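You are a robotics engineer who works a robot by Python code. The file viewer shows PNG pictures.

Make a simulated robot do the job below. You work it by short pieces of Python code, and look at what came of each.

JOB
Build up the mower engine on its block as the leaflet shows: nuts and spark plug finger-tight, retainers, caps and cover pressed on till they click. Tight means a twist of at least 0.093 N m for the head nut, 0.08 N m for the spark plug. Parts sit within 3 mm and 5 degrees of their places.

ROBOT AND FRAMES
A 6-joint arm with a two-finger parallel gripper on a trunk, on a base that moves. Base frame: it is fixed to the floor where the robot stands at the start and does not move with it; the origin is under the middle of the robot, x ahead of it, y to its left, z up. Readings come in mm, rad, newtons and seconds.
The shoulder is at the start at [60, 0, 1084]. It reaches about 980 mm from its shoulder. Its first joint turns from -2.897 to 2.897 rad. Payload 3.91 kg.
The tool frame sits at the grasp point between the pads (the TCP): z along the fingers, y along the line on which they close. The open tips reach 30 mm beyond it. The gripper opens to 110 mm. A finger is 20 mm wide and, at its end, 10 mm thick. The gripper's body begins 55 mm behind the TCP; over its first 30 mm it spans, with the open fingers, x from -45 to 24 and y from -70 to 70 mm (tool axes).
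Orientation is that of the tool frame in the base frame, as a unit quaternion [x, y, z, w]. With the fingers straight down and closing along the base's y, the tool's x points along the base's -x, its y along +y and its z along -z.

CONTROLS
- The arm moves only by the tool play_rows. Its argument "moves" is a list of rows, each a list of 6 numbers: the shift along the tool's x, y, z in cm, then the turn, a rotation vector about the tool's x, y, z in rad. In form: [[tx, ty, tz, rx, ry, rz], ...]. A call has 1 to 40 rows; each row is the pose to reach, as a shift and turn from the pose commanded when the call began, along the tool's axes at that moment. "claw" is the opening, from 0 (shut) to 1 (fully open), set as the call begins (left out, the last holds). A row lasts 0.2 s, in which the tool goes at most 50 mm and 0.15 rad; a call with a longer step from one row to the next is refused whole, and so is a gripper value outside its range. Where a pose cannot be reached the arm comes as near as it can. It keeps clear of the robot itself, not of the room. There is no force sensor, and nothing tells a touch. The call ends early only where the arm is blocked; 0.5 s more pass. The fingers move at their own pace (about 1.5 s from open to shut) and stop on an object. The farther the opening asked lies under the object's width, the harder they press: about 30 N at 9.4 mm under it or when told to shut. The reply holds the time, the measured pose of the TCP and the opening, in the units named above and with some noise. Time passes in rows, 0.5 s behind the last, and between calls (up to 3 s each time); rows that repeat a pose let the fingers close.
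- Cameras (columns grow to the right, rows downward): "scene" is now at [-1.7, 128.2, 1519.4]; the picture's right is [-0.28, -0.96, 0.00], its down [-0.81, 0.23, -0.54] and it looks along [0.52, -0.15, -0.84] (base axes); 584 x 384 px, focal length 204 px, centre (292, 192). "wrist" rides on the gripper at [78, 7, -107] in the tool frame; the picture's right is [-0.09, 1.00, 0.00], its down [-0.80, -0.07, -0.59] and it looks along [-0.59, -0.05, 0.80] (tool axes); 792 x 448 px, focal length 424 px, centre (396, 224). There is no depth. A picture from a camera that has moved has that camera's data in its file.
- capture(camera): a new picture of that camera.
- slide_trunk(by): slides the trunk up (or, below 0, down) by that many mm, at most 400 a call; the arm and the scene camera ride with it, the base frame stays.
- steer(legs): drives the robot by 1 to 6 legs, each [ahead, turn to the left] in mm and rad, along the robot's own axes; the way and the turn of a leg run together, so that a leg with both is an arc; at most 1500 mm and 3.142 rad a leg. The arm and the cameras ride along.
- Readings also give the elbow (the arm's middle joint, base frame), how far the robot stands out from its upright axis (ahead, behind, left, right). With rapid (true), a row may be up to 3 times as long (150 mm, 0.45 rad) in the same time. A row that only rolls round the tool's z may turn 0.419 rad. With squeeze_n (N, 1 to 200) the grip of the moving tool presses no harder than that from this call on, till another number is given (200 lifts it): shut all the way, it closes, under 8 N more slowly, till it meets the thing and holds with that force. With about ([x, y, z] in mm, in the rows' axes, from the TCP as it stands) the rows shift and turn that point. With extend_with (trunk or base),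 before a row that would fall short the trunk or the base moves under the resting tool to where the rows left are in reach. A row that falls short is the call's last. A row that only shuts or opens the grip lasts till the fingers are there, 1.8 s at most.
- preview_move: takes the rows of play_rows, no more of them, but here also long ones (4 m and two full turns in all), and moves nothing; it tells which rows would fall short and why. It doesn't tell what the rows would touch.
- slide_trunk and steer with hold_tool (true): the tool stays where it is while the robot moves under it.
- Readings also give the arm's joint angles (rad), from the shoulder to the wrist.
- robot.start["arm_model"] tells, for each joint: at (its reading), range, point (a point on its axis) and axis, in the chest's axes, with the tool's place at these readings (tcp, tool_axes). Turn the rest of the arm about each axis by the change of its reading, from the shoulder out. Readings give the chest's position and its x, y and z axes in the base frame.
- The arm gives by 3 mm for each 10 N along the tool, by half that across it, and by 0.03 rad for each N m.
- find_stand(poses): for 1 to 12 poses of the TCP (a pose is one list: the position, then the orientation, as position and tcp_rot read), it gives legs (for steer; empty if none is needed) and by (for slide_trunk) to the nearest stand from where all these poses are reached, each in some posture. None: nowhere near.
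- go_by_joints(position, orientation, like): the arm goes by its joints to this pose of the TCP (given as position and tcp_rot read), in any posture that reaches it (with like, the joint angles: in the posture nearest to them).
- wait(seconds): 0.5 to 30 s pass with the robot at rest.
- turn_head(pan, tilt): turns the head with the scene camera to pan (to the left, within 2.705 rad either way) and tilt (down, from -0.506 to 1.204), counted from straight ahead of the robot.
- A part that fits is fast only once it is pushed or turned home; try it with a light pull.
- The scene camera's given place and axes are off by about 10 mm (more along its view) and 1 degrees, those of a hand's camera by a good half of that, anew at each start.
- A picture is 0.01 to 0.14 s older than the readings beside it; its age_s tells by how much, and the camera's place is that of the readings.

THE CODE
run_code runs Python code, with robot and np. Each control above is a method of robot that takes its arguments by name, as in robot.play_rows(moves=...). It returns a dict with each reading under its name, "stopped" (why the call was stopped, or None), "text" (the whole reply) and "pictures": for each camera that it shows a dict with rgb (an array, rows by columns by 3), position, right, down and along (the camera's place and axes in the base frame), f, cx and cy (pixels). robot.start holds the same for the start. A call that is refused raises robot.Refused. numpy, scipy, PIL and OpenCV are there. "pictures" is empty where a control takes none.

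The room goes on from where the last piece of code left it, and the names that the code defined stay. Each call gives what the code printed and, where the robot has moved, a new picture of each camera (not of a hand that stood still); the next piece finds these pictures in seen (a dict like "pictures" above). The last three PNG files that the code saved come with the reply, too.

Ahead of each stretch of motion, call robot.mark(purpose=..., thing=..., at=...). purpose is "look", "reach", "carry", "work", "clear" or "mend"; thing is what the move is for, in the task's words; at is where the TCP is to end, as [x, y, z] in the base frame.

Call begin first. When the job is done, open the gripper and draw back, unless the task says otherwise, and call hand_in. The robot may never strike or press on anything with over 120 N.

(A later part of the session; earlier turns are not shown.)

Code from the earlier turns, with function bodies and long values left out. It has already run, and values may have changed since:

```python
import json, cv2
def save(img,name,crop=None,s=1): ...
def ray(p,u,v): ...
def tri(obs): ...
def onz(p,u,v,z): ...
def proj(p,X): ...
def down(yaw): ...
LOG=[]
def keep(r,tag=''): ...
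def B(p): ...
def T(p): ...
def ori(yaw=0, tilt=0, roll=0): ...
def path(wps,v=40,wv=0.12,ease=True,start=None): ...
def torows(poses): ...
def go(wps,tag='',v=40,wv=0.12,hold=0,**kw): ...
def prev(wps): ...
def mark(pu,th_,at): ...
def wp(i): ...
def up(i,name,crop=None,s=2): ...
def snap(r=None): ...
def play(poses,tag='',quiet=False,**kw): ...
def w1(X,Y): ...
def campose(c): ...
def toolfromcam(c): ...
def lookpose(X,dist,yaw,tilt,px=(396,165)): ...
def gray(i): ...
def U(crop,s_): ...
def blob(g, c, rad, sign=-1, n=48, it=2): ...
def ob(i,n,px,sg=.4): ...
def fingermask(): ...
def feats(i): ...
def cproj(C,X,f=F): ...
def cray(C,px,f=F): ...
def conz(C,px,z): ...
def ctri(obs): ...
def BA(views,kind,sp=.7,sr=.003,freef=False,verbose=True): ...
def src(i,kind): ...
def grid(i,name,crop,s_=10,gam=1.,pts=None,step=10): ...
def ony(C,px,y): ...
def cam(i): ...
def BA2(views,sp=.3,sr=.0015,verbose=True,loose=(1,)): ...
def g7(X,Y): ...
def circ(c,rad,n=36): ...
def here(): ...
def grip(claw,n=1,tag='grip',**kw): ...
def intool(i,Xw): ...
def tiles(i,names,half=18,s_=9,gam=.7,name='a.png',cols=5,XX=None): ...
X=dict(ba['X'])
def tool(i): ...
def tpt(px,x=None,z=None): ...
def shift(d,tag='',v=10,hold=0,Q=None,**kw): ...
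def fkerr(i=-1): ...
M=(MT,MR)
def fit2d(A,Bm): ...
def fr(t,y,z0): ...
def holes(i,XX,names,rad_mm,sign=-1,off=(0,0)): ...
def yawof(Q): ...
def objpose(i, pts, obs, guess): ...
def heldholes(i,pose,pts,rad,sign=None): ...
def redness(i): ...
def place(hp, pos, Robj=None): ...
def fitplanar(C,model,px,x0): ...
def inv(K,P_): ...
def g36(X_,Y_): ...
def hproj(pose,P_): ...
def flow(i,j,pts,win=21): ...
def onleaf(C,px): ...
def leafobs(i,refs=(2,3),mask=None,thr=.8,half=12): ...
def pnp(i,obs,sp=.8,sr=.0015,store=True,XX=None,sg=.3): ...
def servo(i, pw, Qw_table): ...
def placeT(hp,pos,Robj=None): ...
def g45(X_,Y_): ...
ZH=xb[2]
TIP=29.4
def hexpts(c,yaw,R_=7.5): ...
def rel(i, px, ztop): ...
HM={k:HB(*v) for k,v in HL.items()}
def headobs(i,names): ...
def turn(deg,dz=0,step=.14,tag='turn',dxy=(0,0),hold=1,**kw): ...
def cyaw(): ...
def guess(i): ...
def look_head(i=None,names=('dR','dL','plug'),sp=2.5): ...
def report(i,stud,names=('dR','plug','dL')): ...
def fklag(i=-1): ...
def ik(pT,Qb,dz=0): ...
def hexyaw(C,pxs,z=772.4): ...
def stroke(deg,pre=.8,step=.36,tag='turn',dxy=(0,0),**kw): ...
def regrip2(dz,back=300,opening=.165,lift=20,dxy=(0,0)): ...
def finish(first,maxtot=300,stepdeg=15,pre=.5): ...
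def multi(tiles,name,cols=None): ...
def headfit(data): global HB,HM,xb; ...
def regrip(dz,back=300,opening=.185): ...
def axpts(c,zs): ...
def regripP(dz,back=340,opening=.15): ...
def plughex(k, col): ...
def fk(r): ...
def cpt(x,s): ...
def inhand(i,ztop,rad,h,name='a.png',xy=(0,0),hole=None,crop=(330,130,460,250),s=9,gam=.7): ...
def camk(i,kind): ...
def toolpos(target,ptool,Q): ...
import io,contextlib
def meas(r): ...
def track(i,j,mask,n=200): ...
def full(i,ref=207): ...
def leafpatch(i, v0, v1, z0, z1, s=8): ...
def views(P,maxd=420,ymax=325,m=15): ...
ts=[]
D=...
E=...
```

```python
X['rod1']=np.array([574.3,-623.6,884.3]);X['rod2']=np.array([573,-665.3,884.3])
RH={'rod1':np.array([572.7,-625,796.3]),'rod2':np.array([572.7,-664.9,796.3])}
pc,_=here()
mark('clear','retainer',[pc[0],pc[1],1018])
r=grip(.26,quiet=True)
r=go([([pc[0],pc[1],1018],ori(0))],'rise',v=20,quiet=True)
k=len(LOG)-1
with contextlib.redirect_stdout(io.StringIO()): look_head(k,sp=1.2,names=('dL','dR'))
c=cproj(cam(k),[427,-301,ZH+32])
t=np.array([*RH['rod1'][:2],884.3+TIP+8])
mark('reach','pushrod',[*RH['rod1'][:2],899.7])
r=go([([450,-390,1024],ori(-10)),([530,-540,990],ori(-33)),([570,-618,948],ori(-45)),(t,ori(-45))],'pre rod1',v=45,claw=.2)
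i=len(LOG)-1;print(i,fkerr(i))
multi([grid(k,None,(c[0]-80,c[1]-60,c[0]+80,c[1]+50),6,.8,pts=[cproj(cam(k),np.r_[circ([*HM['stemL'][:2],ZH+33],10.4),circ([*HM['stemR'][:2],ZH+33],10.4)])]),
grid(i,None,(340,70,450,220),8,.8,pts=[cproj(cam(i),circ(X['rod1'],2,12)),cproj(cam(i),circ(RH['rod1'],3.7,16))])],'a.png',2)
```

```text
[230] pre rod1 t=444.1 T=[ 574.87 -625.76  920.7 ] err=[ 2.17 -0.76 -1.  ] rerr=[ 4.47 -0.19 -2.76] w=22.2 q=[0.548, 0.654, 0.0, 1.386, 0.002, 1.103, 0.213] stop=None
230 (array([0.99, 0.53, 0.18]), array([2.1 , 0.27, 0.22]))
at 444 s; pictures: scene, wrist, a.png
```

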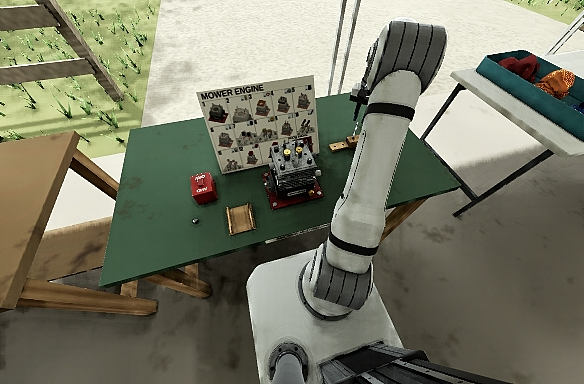

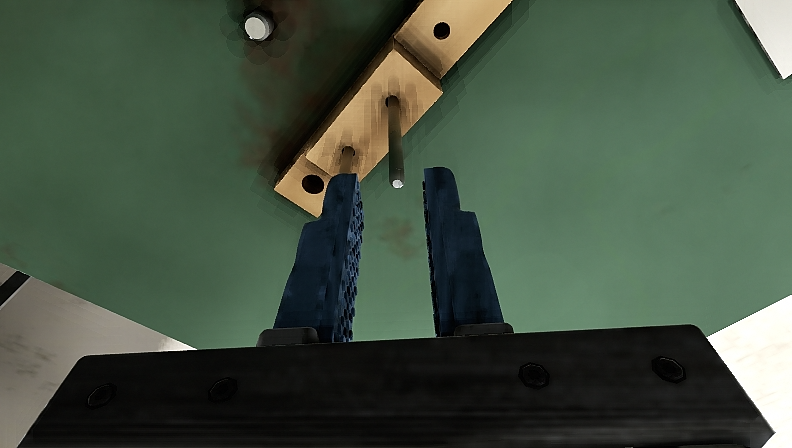

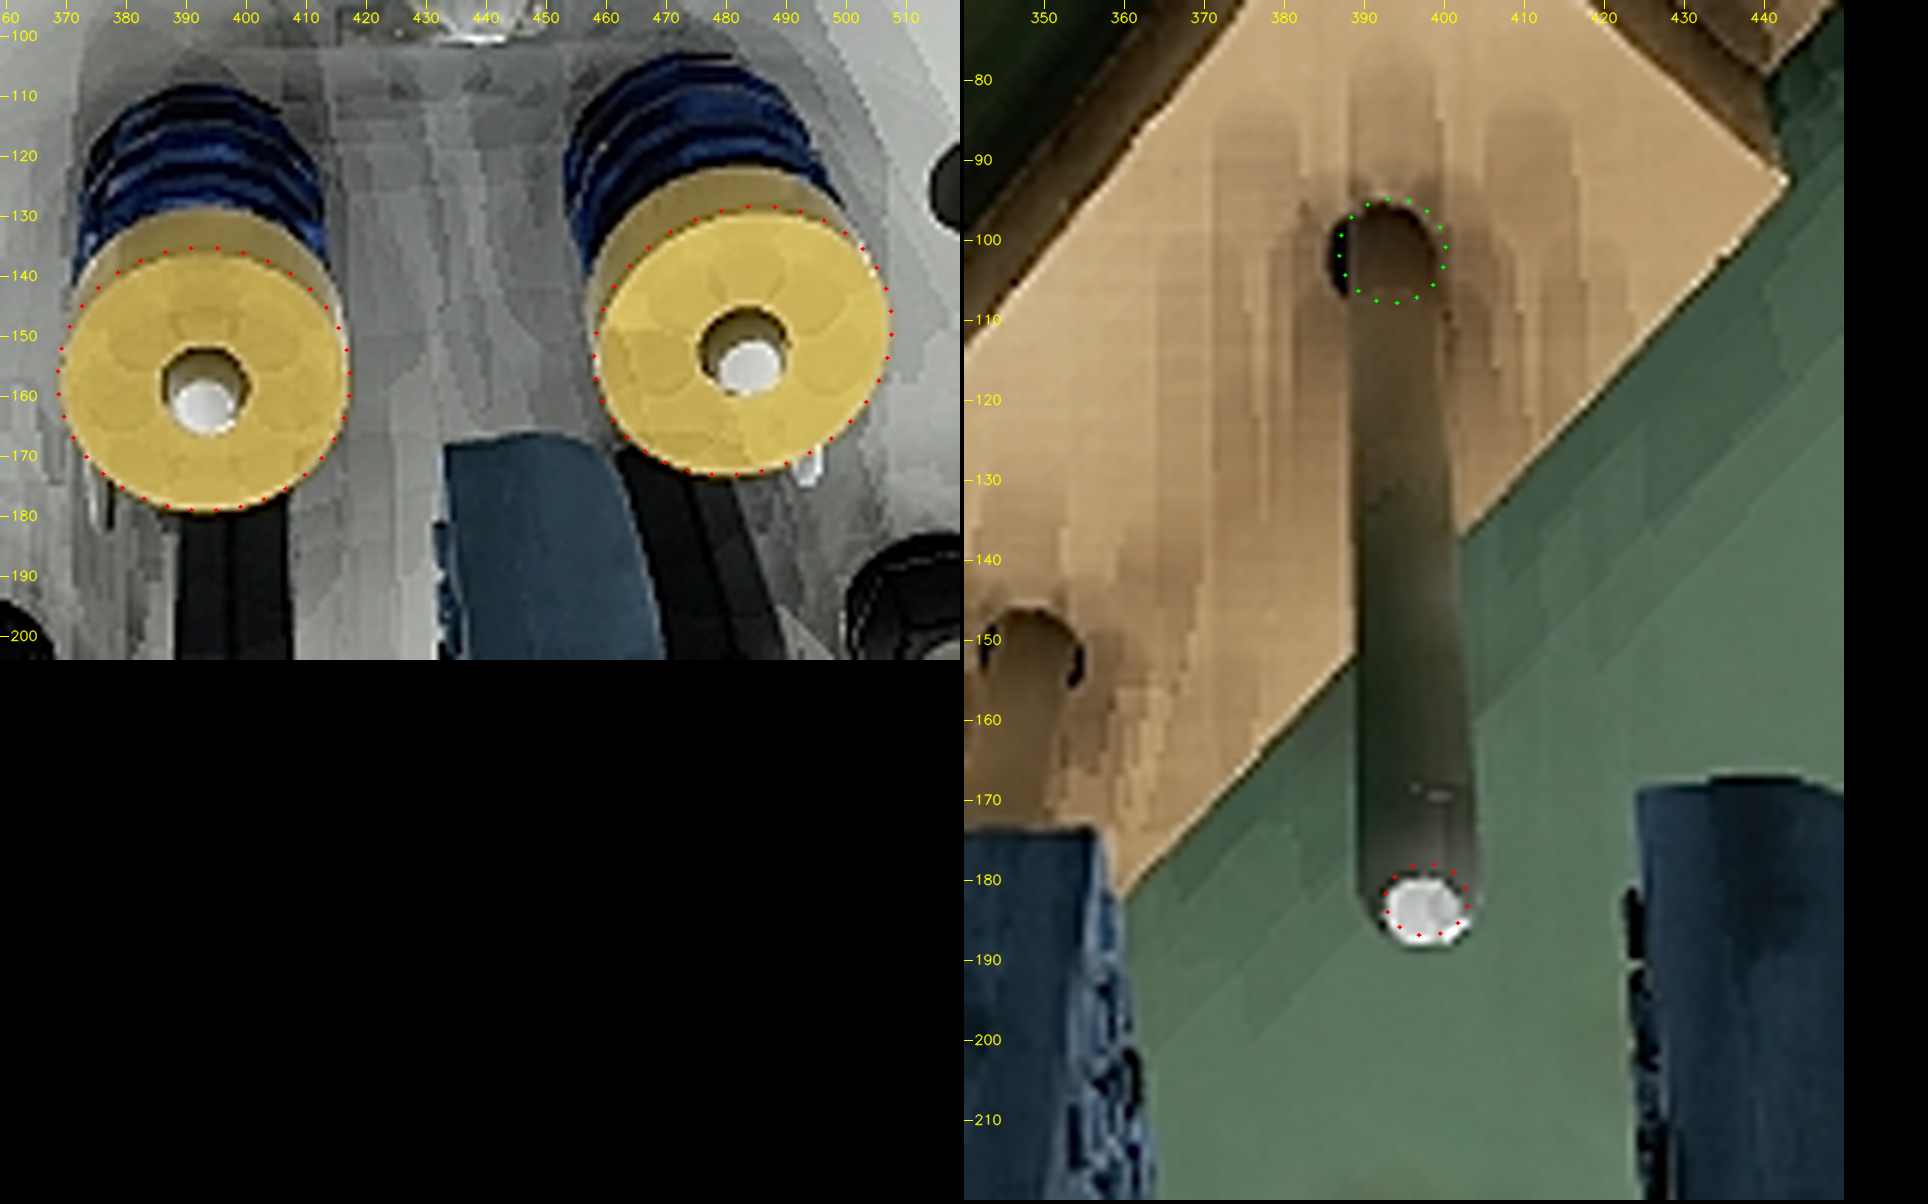

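```python
a=rel(230,(397.5,183.8),884.3);h=rel(230,(392.2,102),796.3);print(a,h)
xy=h[:2]+(a[:2]-h[:2])*.15
r=go([([*xy,899.7],ori(-45))],'down rod1',v=12,quiet=True)
r=grip(0,squeeze_n=200)
k=len(LOG)-1;print(fkerr(k))
assert 2<r['width']<7
mark('carry','pushrod',[*HM['pL'][:2],ZH+36+15.4])
r=go([([*xy,950],ori(-45))],'lift rod1',v=14)
i=len(LOG)-1;print(fkerr(i))
def rodpic(i,top,bot,extra=[]):
    return grid(i,None,(360,70,430,235),7,.7,pts=[cproj(M,circ(top,2,12)),cproj(M,circ(np.array(bot)-[0,0,1],3,16))]+extra)
multi([rodpic(j,[0,0,15.4],[0,0,135.4]) for j in (k,i)],'a.png',2)
```

```text
[ 574.58 -624.12  884.3 ] [ 572.33 -625.74  796.3 ]
[232] grip t=445.6 T=[ 575.04 -624.56  898.  ] err=[ 2.38  0.93 -1.7 ] rerr=[ 3.5  -1.94 -0.84] w=4.8 q=[0.55, 0.677, 0.0, 1.408, 0.002, 1.056, 0.213] stop=None
(array([ 0.97, -0.43,  0.31]), array([ 1.08, -1.4 , -1.86]))
[233] lift rod1 t=447.1 T=[ 574.28 -626.54  949.3 ] err=[ 1.61 -1.05 -0.7 ] rerr=[ 3.5  -1.94 -0.84] w=4.7 q=[0.55, 0.628, 0.0, 1.349, 0.002, 1.164, 0.211] stop=None
(array([ 0.68, -0.22,  0.98]), array([ 1.15, -1.45,  0.33]))
at 447 s; pictures: scene, wrist, a.png
```

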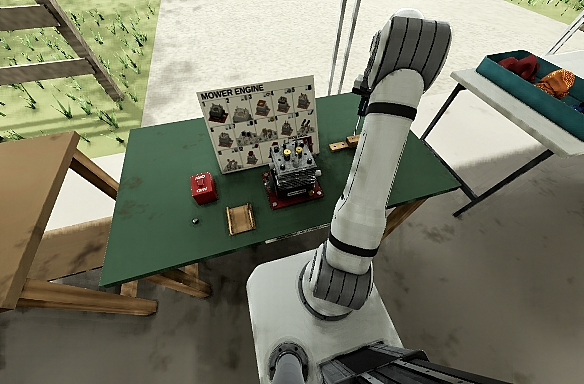

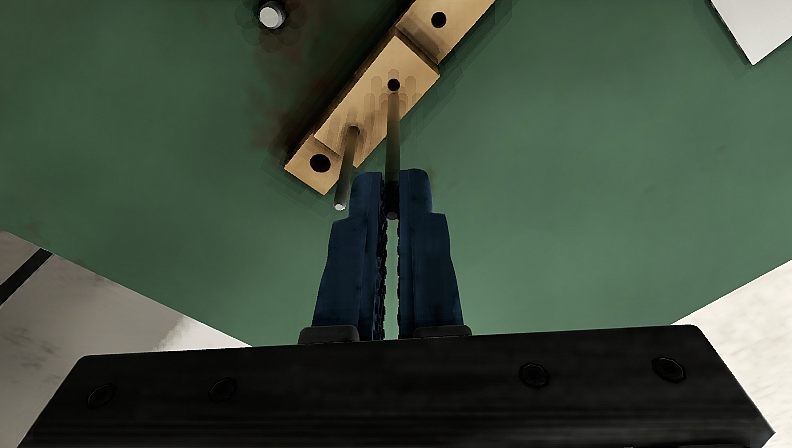

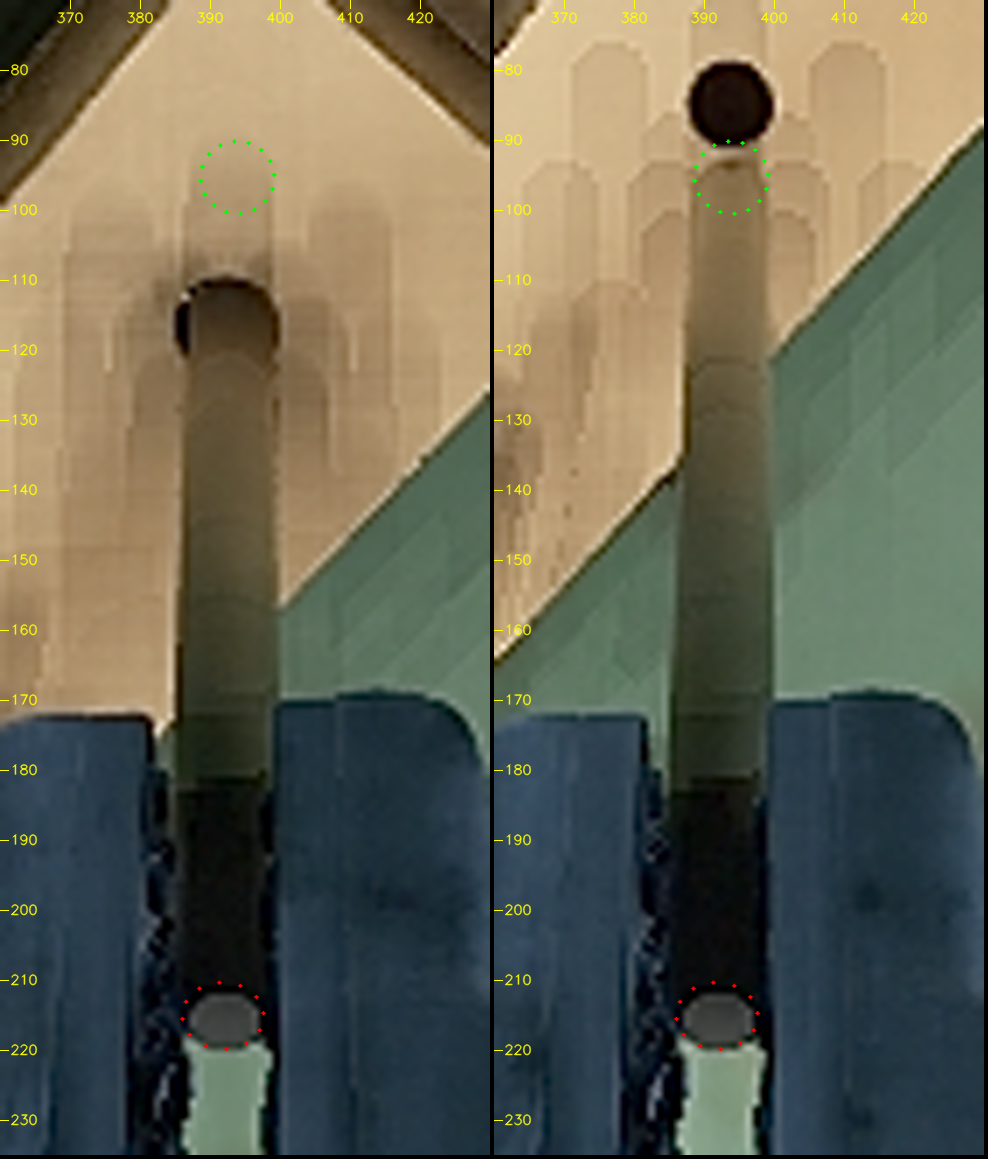

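```python
for z in (14.4,15.4,16.4): print('top',tpt((392,215.7),z=z))
print('hole in 232',tpt((392.3,116.3),z=103.4),tpt((392.3,116.3),z=102.4))
for z in (126,128,130,132,134.4): print('front edge',tpt((393.7,92.7),z=z)-[3,0,0])
print('dowel rack',ctri([(cam(230),(442,31)),(cam(233),(438,20))]))
Hp=HM['pL']
top=tpt((392,215.7),z=15.4)
t=np.array([Hp[0]-.8,Hp[1],ZH+135.4+5])
r=go([([570,-615,1000],ori(-42)),([545,-520,1060],ori(-28)),([512,-400,1085],ori(-12)),([492,-300,1085],ori(0)),(t+[0,0,10],ori(0)),(t,ori(0))],'rod1 above',v=42)
i=len(LOG)-1;print(fkerr(i))
with contextlib.redirect_stdout(io.StringIO()): guess(i)
grid(i,'a.png',(290,30,470,235),7,.7,pts=[cproj(M,circ(top,2,12)),np.r_[cproj(cam(i),circ(HM['pL'],3.7,16)),cproj(cam(i),circ(HM['pR'],3.7,16))]]);
```

```text
top [ 0.47  0.1  14.4 ]
top [-0.23  0.03 15.4 ]
top [-0.93 -0.04 16.4 ]
hole in 232 [  0.1   -0.64 103.4 ] [  0.5   -0.59 102.4 ]
front edge [  1.45   0.31 126.  ]
front edge [  0.76   0.24 128.  ]
front edge [  0.08   0.17 130.  ]
front edge [ -0.61   0.1  132.  ]
front edge [ -1.43   0.01 134.4 ]
dowel rack (array([ 574.41, -584.51,  765.3 ]), [[-0.3, 0.1], [0.2, -0.1]])
[234] rod1 above t=450.0 T=[ 484.34 -283.52 1065.4 ] err=[ 0.18 -0.71 -2.  ] rerr=[ 2.21  1.76 -2.49] w=4.7 q=[-0.037, 0.084, 0.0, 1.831, 0.003, 1.227, 0.012] stop=None
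(array([-0.28, -0.19, -0.27]), array([2.75, 0.46, 0.7 ]))
at 450 s; pictures: scene, wrist, a.png
```

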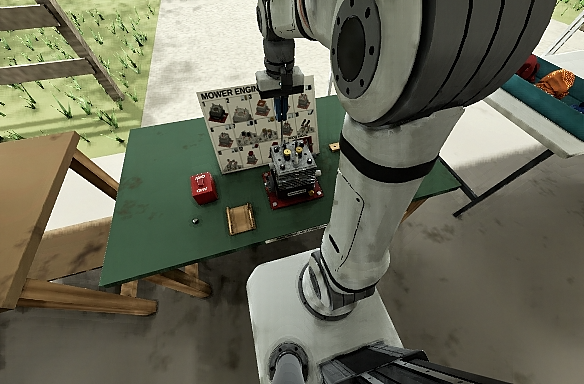

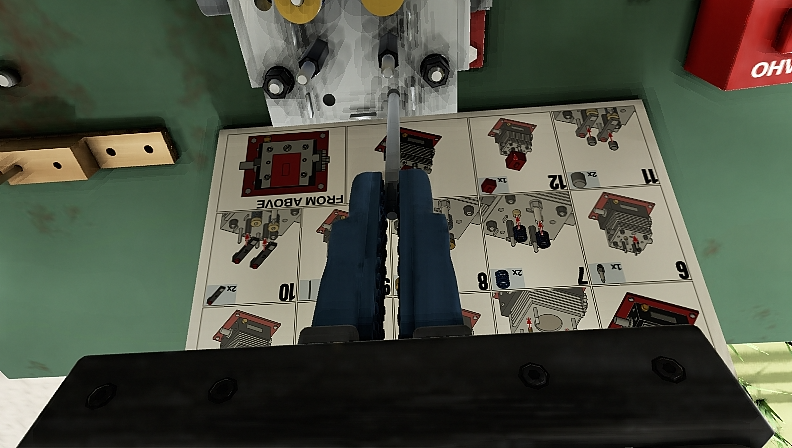

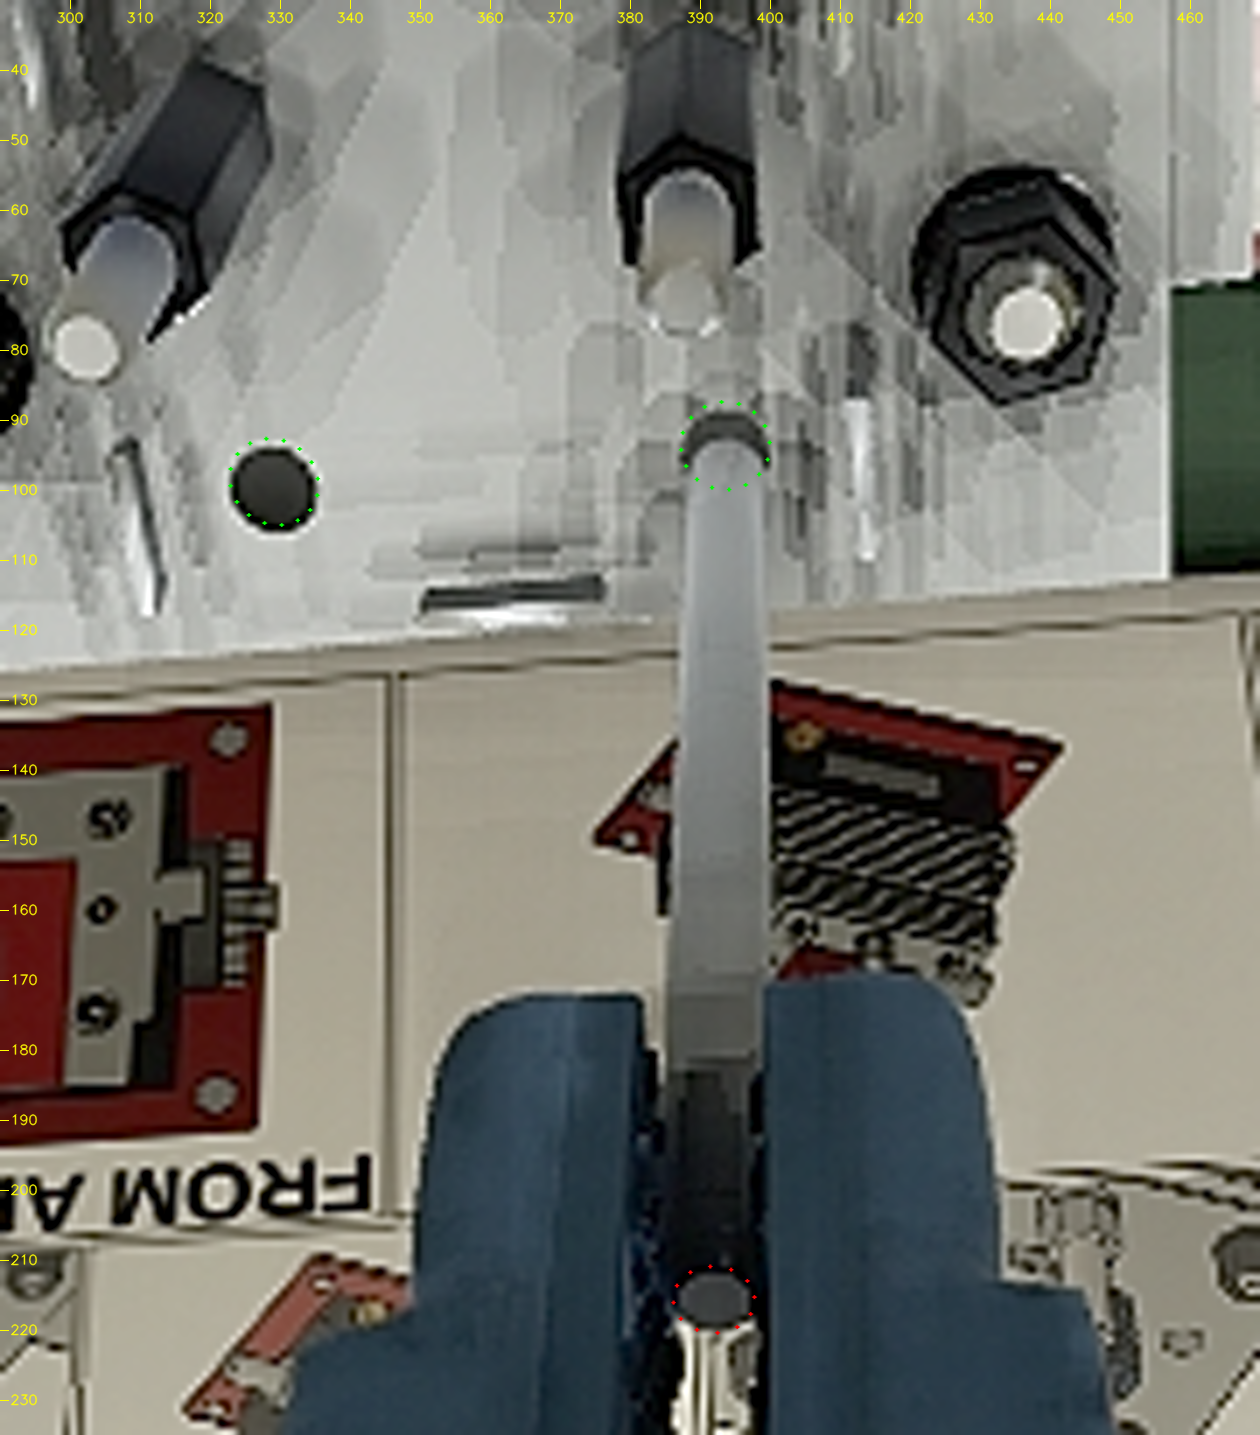

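```python
i=234;g=gray(i)
c1,_=blob(g,(329,99.8),6.2);c2,_=blob(g,(302.2,79.7),4.6,sign=1)
p,Q=pnp(i,[(HM['pR'],c1,.15),(HM['postR'],c2,.3),(HM['postL'],(387.7,73),.6),(HM['pL'],(393.7,94.8),.5)],sp=1.0)
bot=np.array([-.3,.15,131.5])
b=p+Q.apply(bot)-Hp;print(b,Q.apply([0,0,1]))
pc,_=here();xy=pc[:2]-b[:2]
r=go([([*xy,pc[2]-3],ori(0)),([*xy,pc[2]-b[2]-12],ori(0))],'rod1 in',v=4)
i=len(LOG)-1;print(fkerr(i))
grid(i,'a.png',(290,30,470,235),7,.7,pts=[cproj(M,circ(top,2,12)),np.r_[cproj(cam(i),circ(HM['pL'],3.7,16)),cproj(cam(i),circ(HM['pR'],3.7,16))]]);
```

```text
pnp[234] p=[ 483.48 -282.84 1066.92] d=[-0.68 -0.03 -0.48  0.21  0.31  0.11] n=4 med=0.06 res=[ 0.  -0.  -0.   0.1 -0.1 -0.2 -0.1  0.1]
[-1.28  0.51  8.42] [-0.  0. -1.]
[235] rod1 in t=451.8 T=[ 486.15 -285.89 1046.8 ] err=[ 0.72 -2.57 -0.18] rerr=[ 2.21  1.76 -2.49] w=4.7 q=[-0.035, 0.101, 0.0, 1.866, 0.003, 1.176, 0.01] stop=None
(array([-0.17, -0.55,  0.27]), array([2.72, 1.4 , 0.56]))
at 452 s; pictures: scene, wrist, a.png
```

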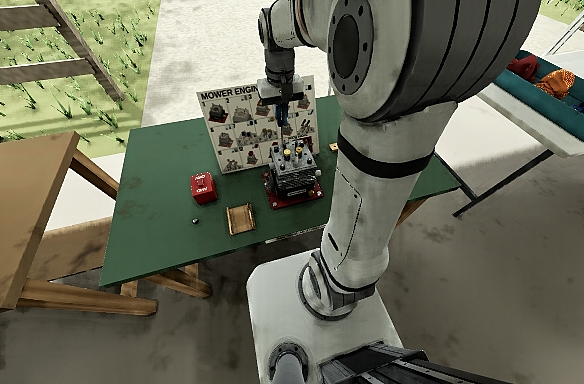

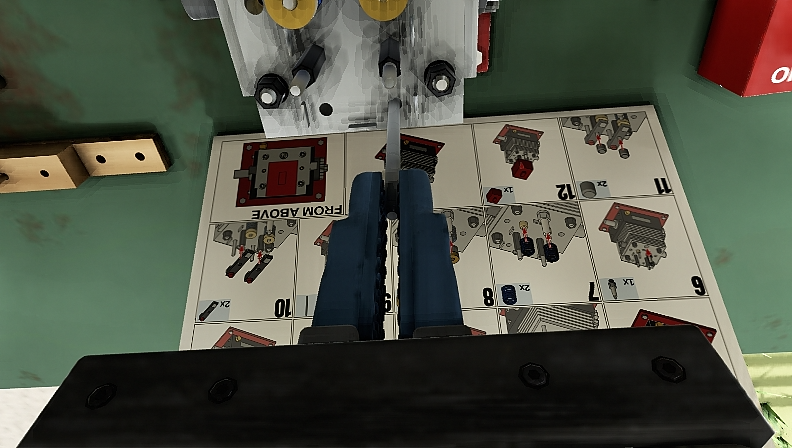

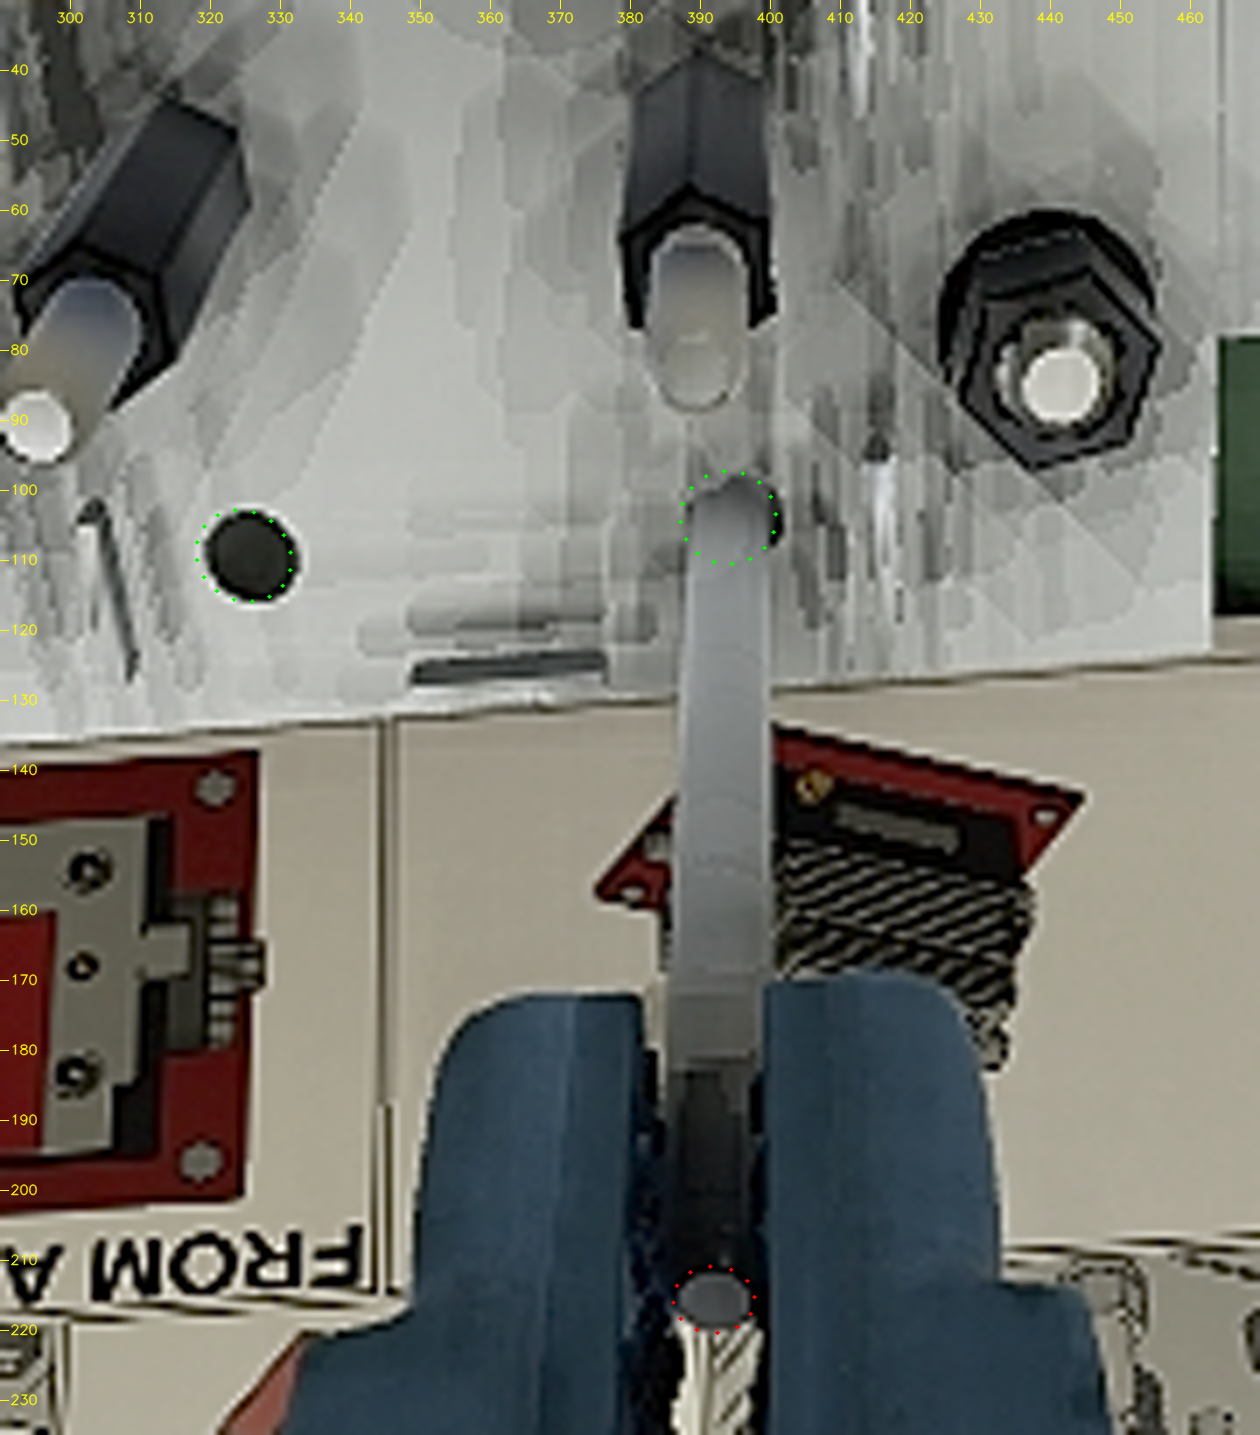

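```python
pc,_=here()
r=go([([pc[0],pc[1],ZH+131.5-42],ori(0))],'rod1 deeper',v=7,squeeze_n=6)
i=len(LOG)-1;e=fkerr(i);print(e)
if e[0][2]<1.6:
    r=go([([pc[0],pc[1],ZH+15.4+40],ori(0))],'rod1 deeper',v=10)
    i=len(LOG)-1;print(fkerr(i))
guess(i)
grid(i,'a.png',(270,60,470,255),7,.7,pts=[cproj(M,circ(top,2,12)),np.r_[cproj(cam(i),circ(HM['pL'],3.7,16)),cproj(cam(i),circ(HM['pR'],3.7,16))]]);
```

```text
[236] rod1 deeper t=453.3 T=[ 485.88 -284.39 1014.6 ] err=[ 0.45 -1.07 -1.9 ] rerr=[ 2.21  1.76 -2.49] w=5.2 q=[-0.035, 0.127, 0.0, 1.92, 0.003, 1.096, 0.01] stop=None
(array([ 0.29, -0.56,  0.47]), array([2.63, 1.44, 0.35]))
[237] rod1 deeper t=454.6 T=[ 485.58 -283.91  981.4 ] err=[ 0.15 -0.6  -1.  ] rerr=[ 2.21  1.76 -2.49] w=5.5 q=[-0.035, 0.162, 0.0, 1.976, 0.003, 1.005, 0.01] stop=None
(array([ 0.16, -0.59,  0.35]), array([2.5 , 1.44, 0.13]))
at 455 s; pictures: scene, wrist, a.png
```

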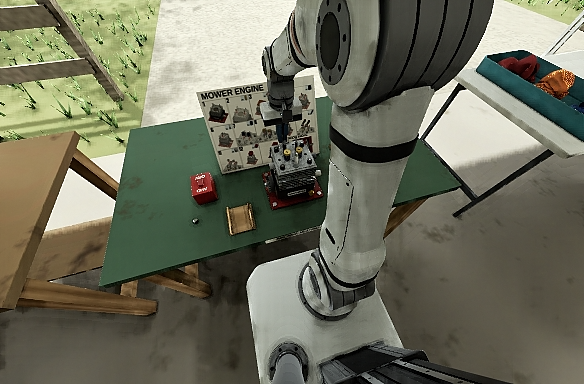

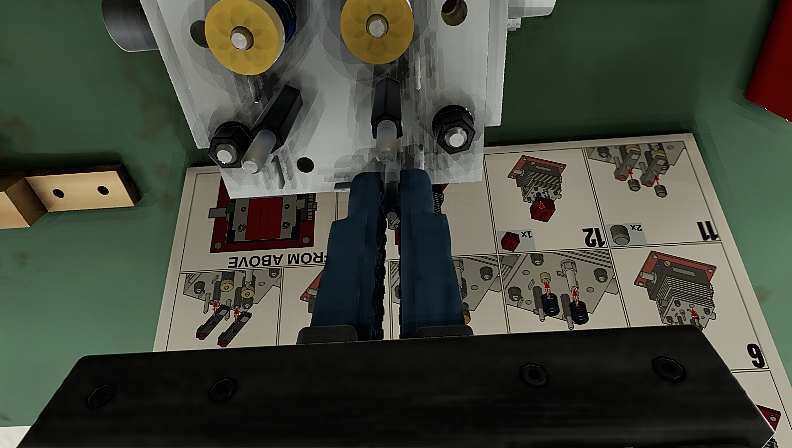

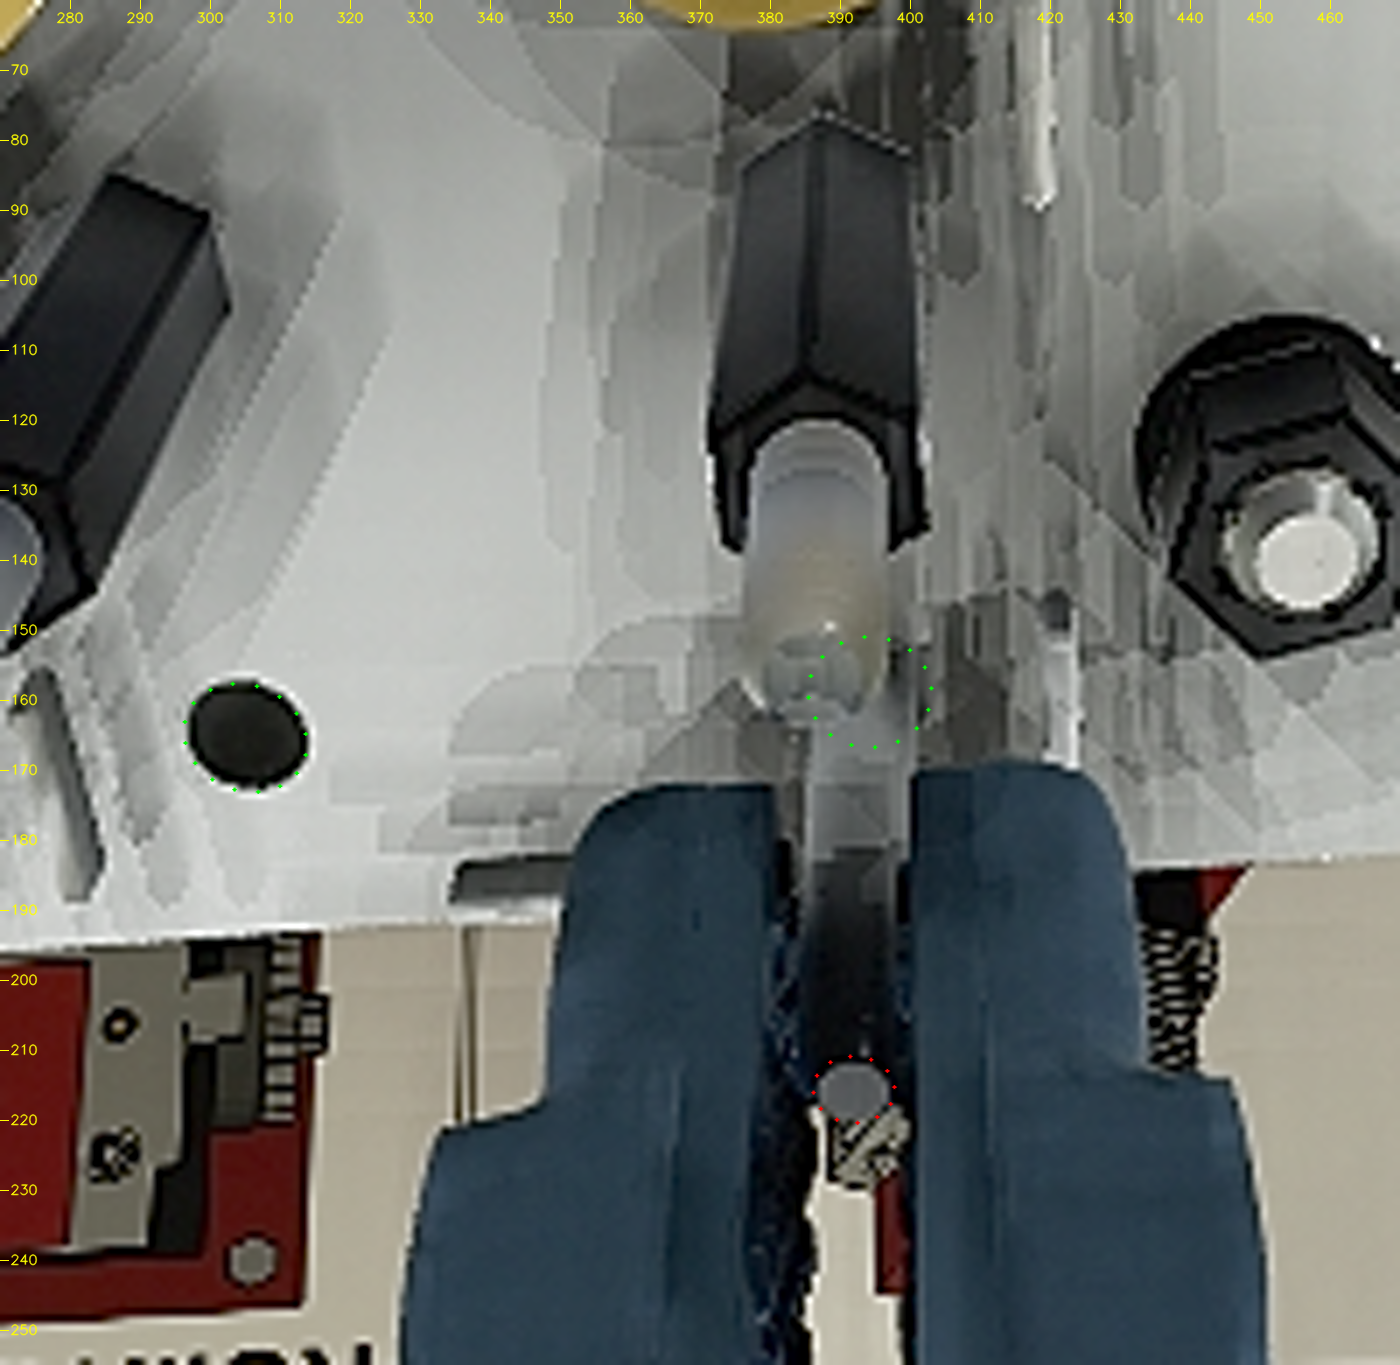

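```python
r=go([([pc[0],pc[1],ZH+15.4+33.5],ori(0))],'rod1 home',v=3)
i=len(LOG)-1;print(fkerr(i))
guess(i)
grid(i,'a.png',(270,60,470,255),7,.7,pts=[cproj(M,circ(top,2,12)),np.r_[cproj(cam(i),circ(HM['pL'],3.7,16)),cproj(cam(i),circ(HM['pR'],3.7,16))]]);
```

```text
[238] rod1 home t=455.5 T=[ 486.17 -285.79  977.  ] err=[ 0.74 -2.48  1.1 ] rerr=[ 2.21  1.76 -2.49] w=5.5 q=[-0.035, 0.169, 0.0, 1.983, 0.005, 0.993, 0.01] stop=None
(array([ 0.09, -0.25,  1.68]), array([ 4.08,  3.06, -1.  ]))
at 456 s; pictures: scene, wrist, a.png
```

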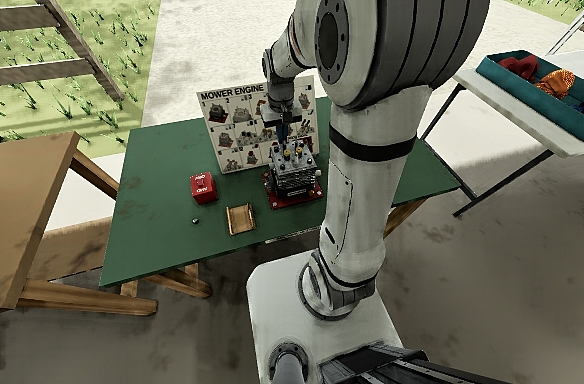

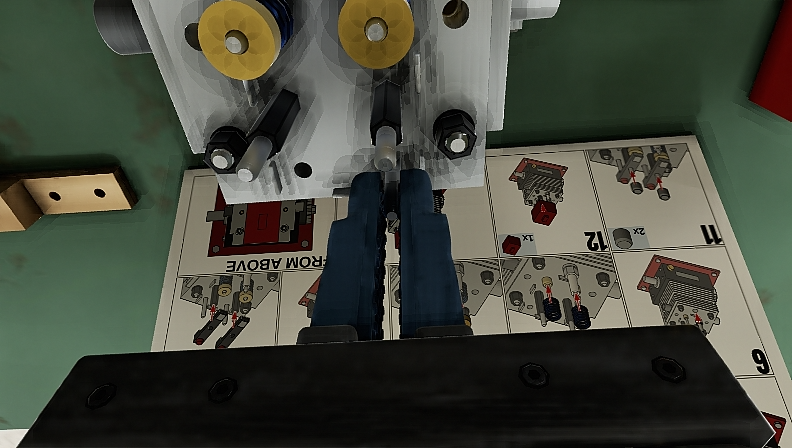

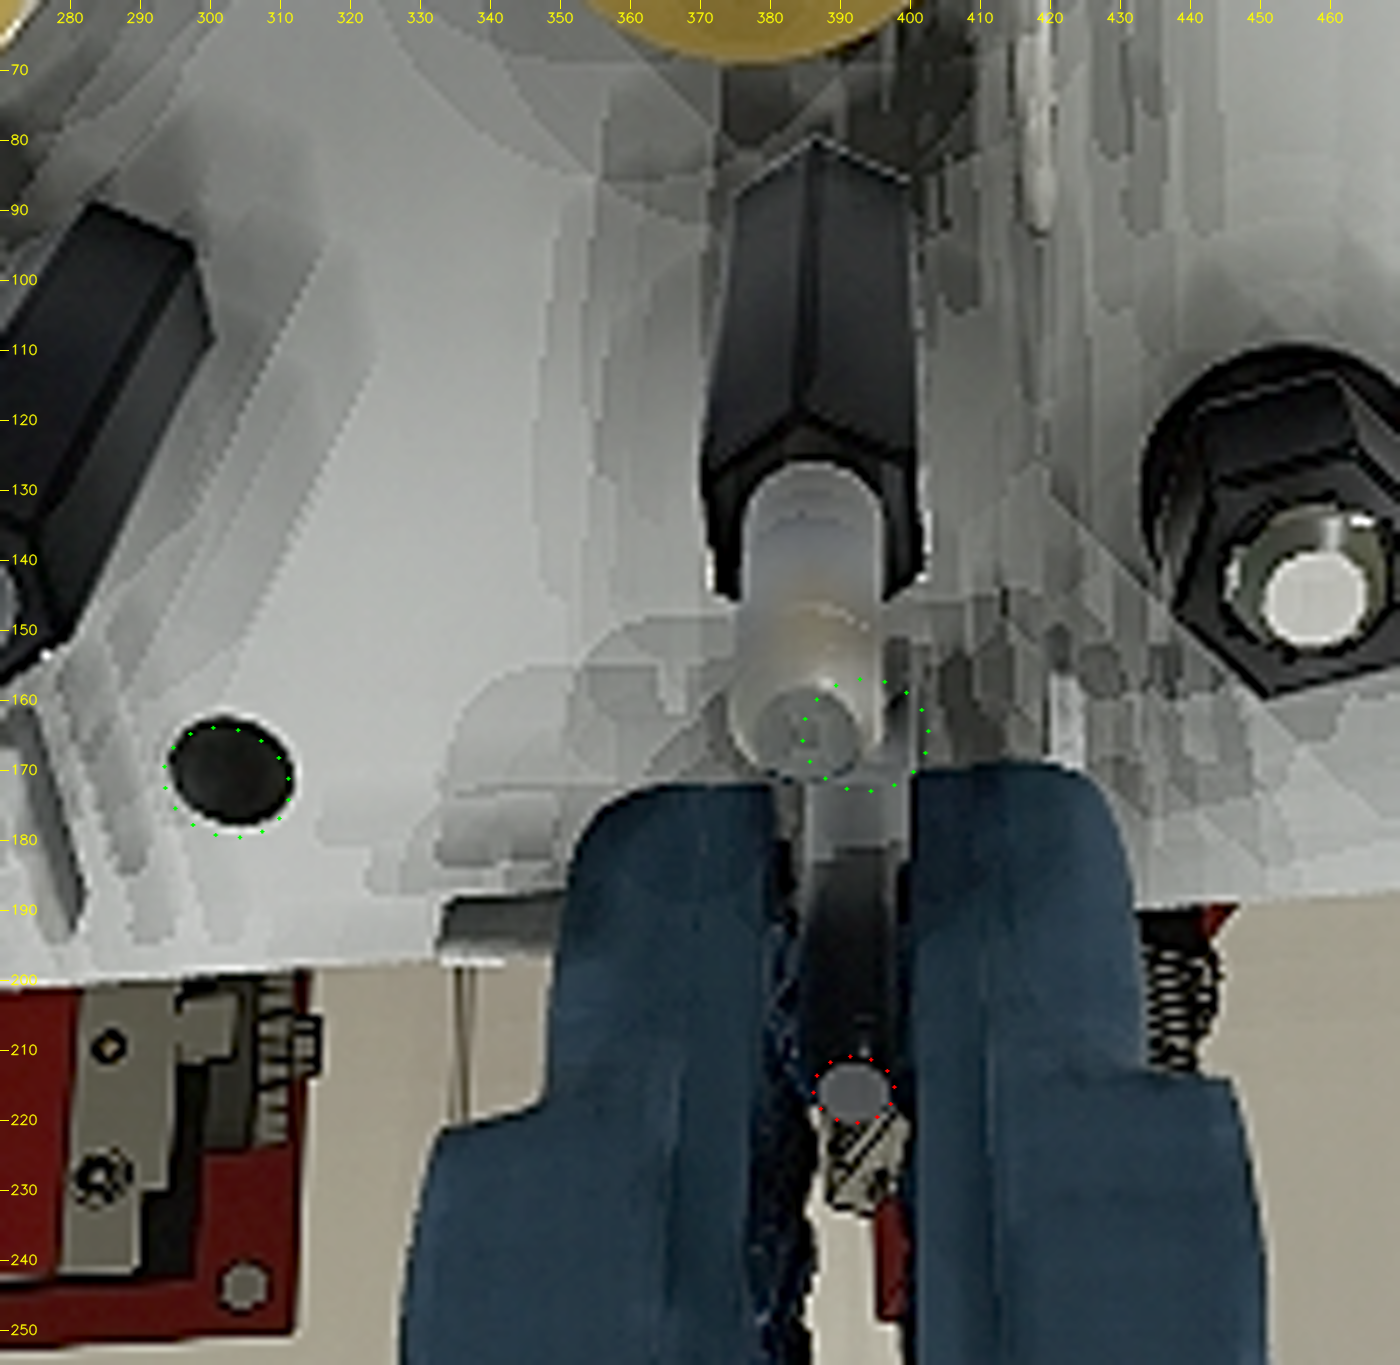

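```python
pc,_=here()
mark('clear','pushrod',[pc[0],pc[1],1018])
r=grip(.15,quiet=True)
r=go([([pc[0],pc[1],1018],ori(0))],'rise',v=20,quiet=True)
k=len(LOG)-1;guess(k)
c=cproj(cam(k),HM['pL']+[0,0,20])
t=np.array([*RH['rod2'][:2],884.3+TIP+8])
mark('reach','pushrod',[*RH['rod2'][:2],899.7])
r=go([([492,-380,1020],ori(0)),([540,-570,985],ori(0)),([570,-658,948],ori(0)),(t,ori(0))],'pre rod2',v=45,claw=.2)
i=len(LOG)-1;print(i,fkerr(i))
multi([grid(k,None,(c[0]-110,c[1]-60,c[0]+50,c[1]+50),6,.8,pts=[cproj(cam(k),circ(HM['pL']+[0,0,35.3],2,12))]),
grid(i,None,(340,70,450,220),8,.8,pts=[cproj(cam(i),circ(X['rod2'],2,12)),cproj(cam(i),circ(RH['rod2'],3.7,16))])],'a.png',2)
```

```text
[241] pre rod2 t=460.2 T=[ 572.21 -667.94  920.8 ] err=[-0.49 -3.04 -0.9 ] rerr=[ 2.21  1.76 -2.49] w=22.4 q=[0.604, 0.712, 0.0, 1.279, 0.003, 1.152, -0.628] stop=None
241 (array([-0.09, -1.51,  1.04]), array([ 2.96, -0.52, -0.5 ]))
at 460 s; pictures: scene, wrist, a.png
```

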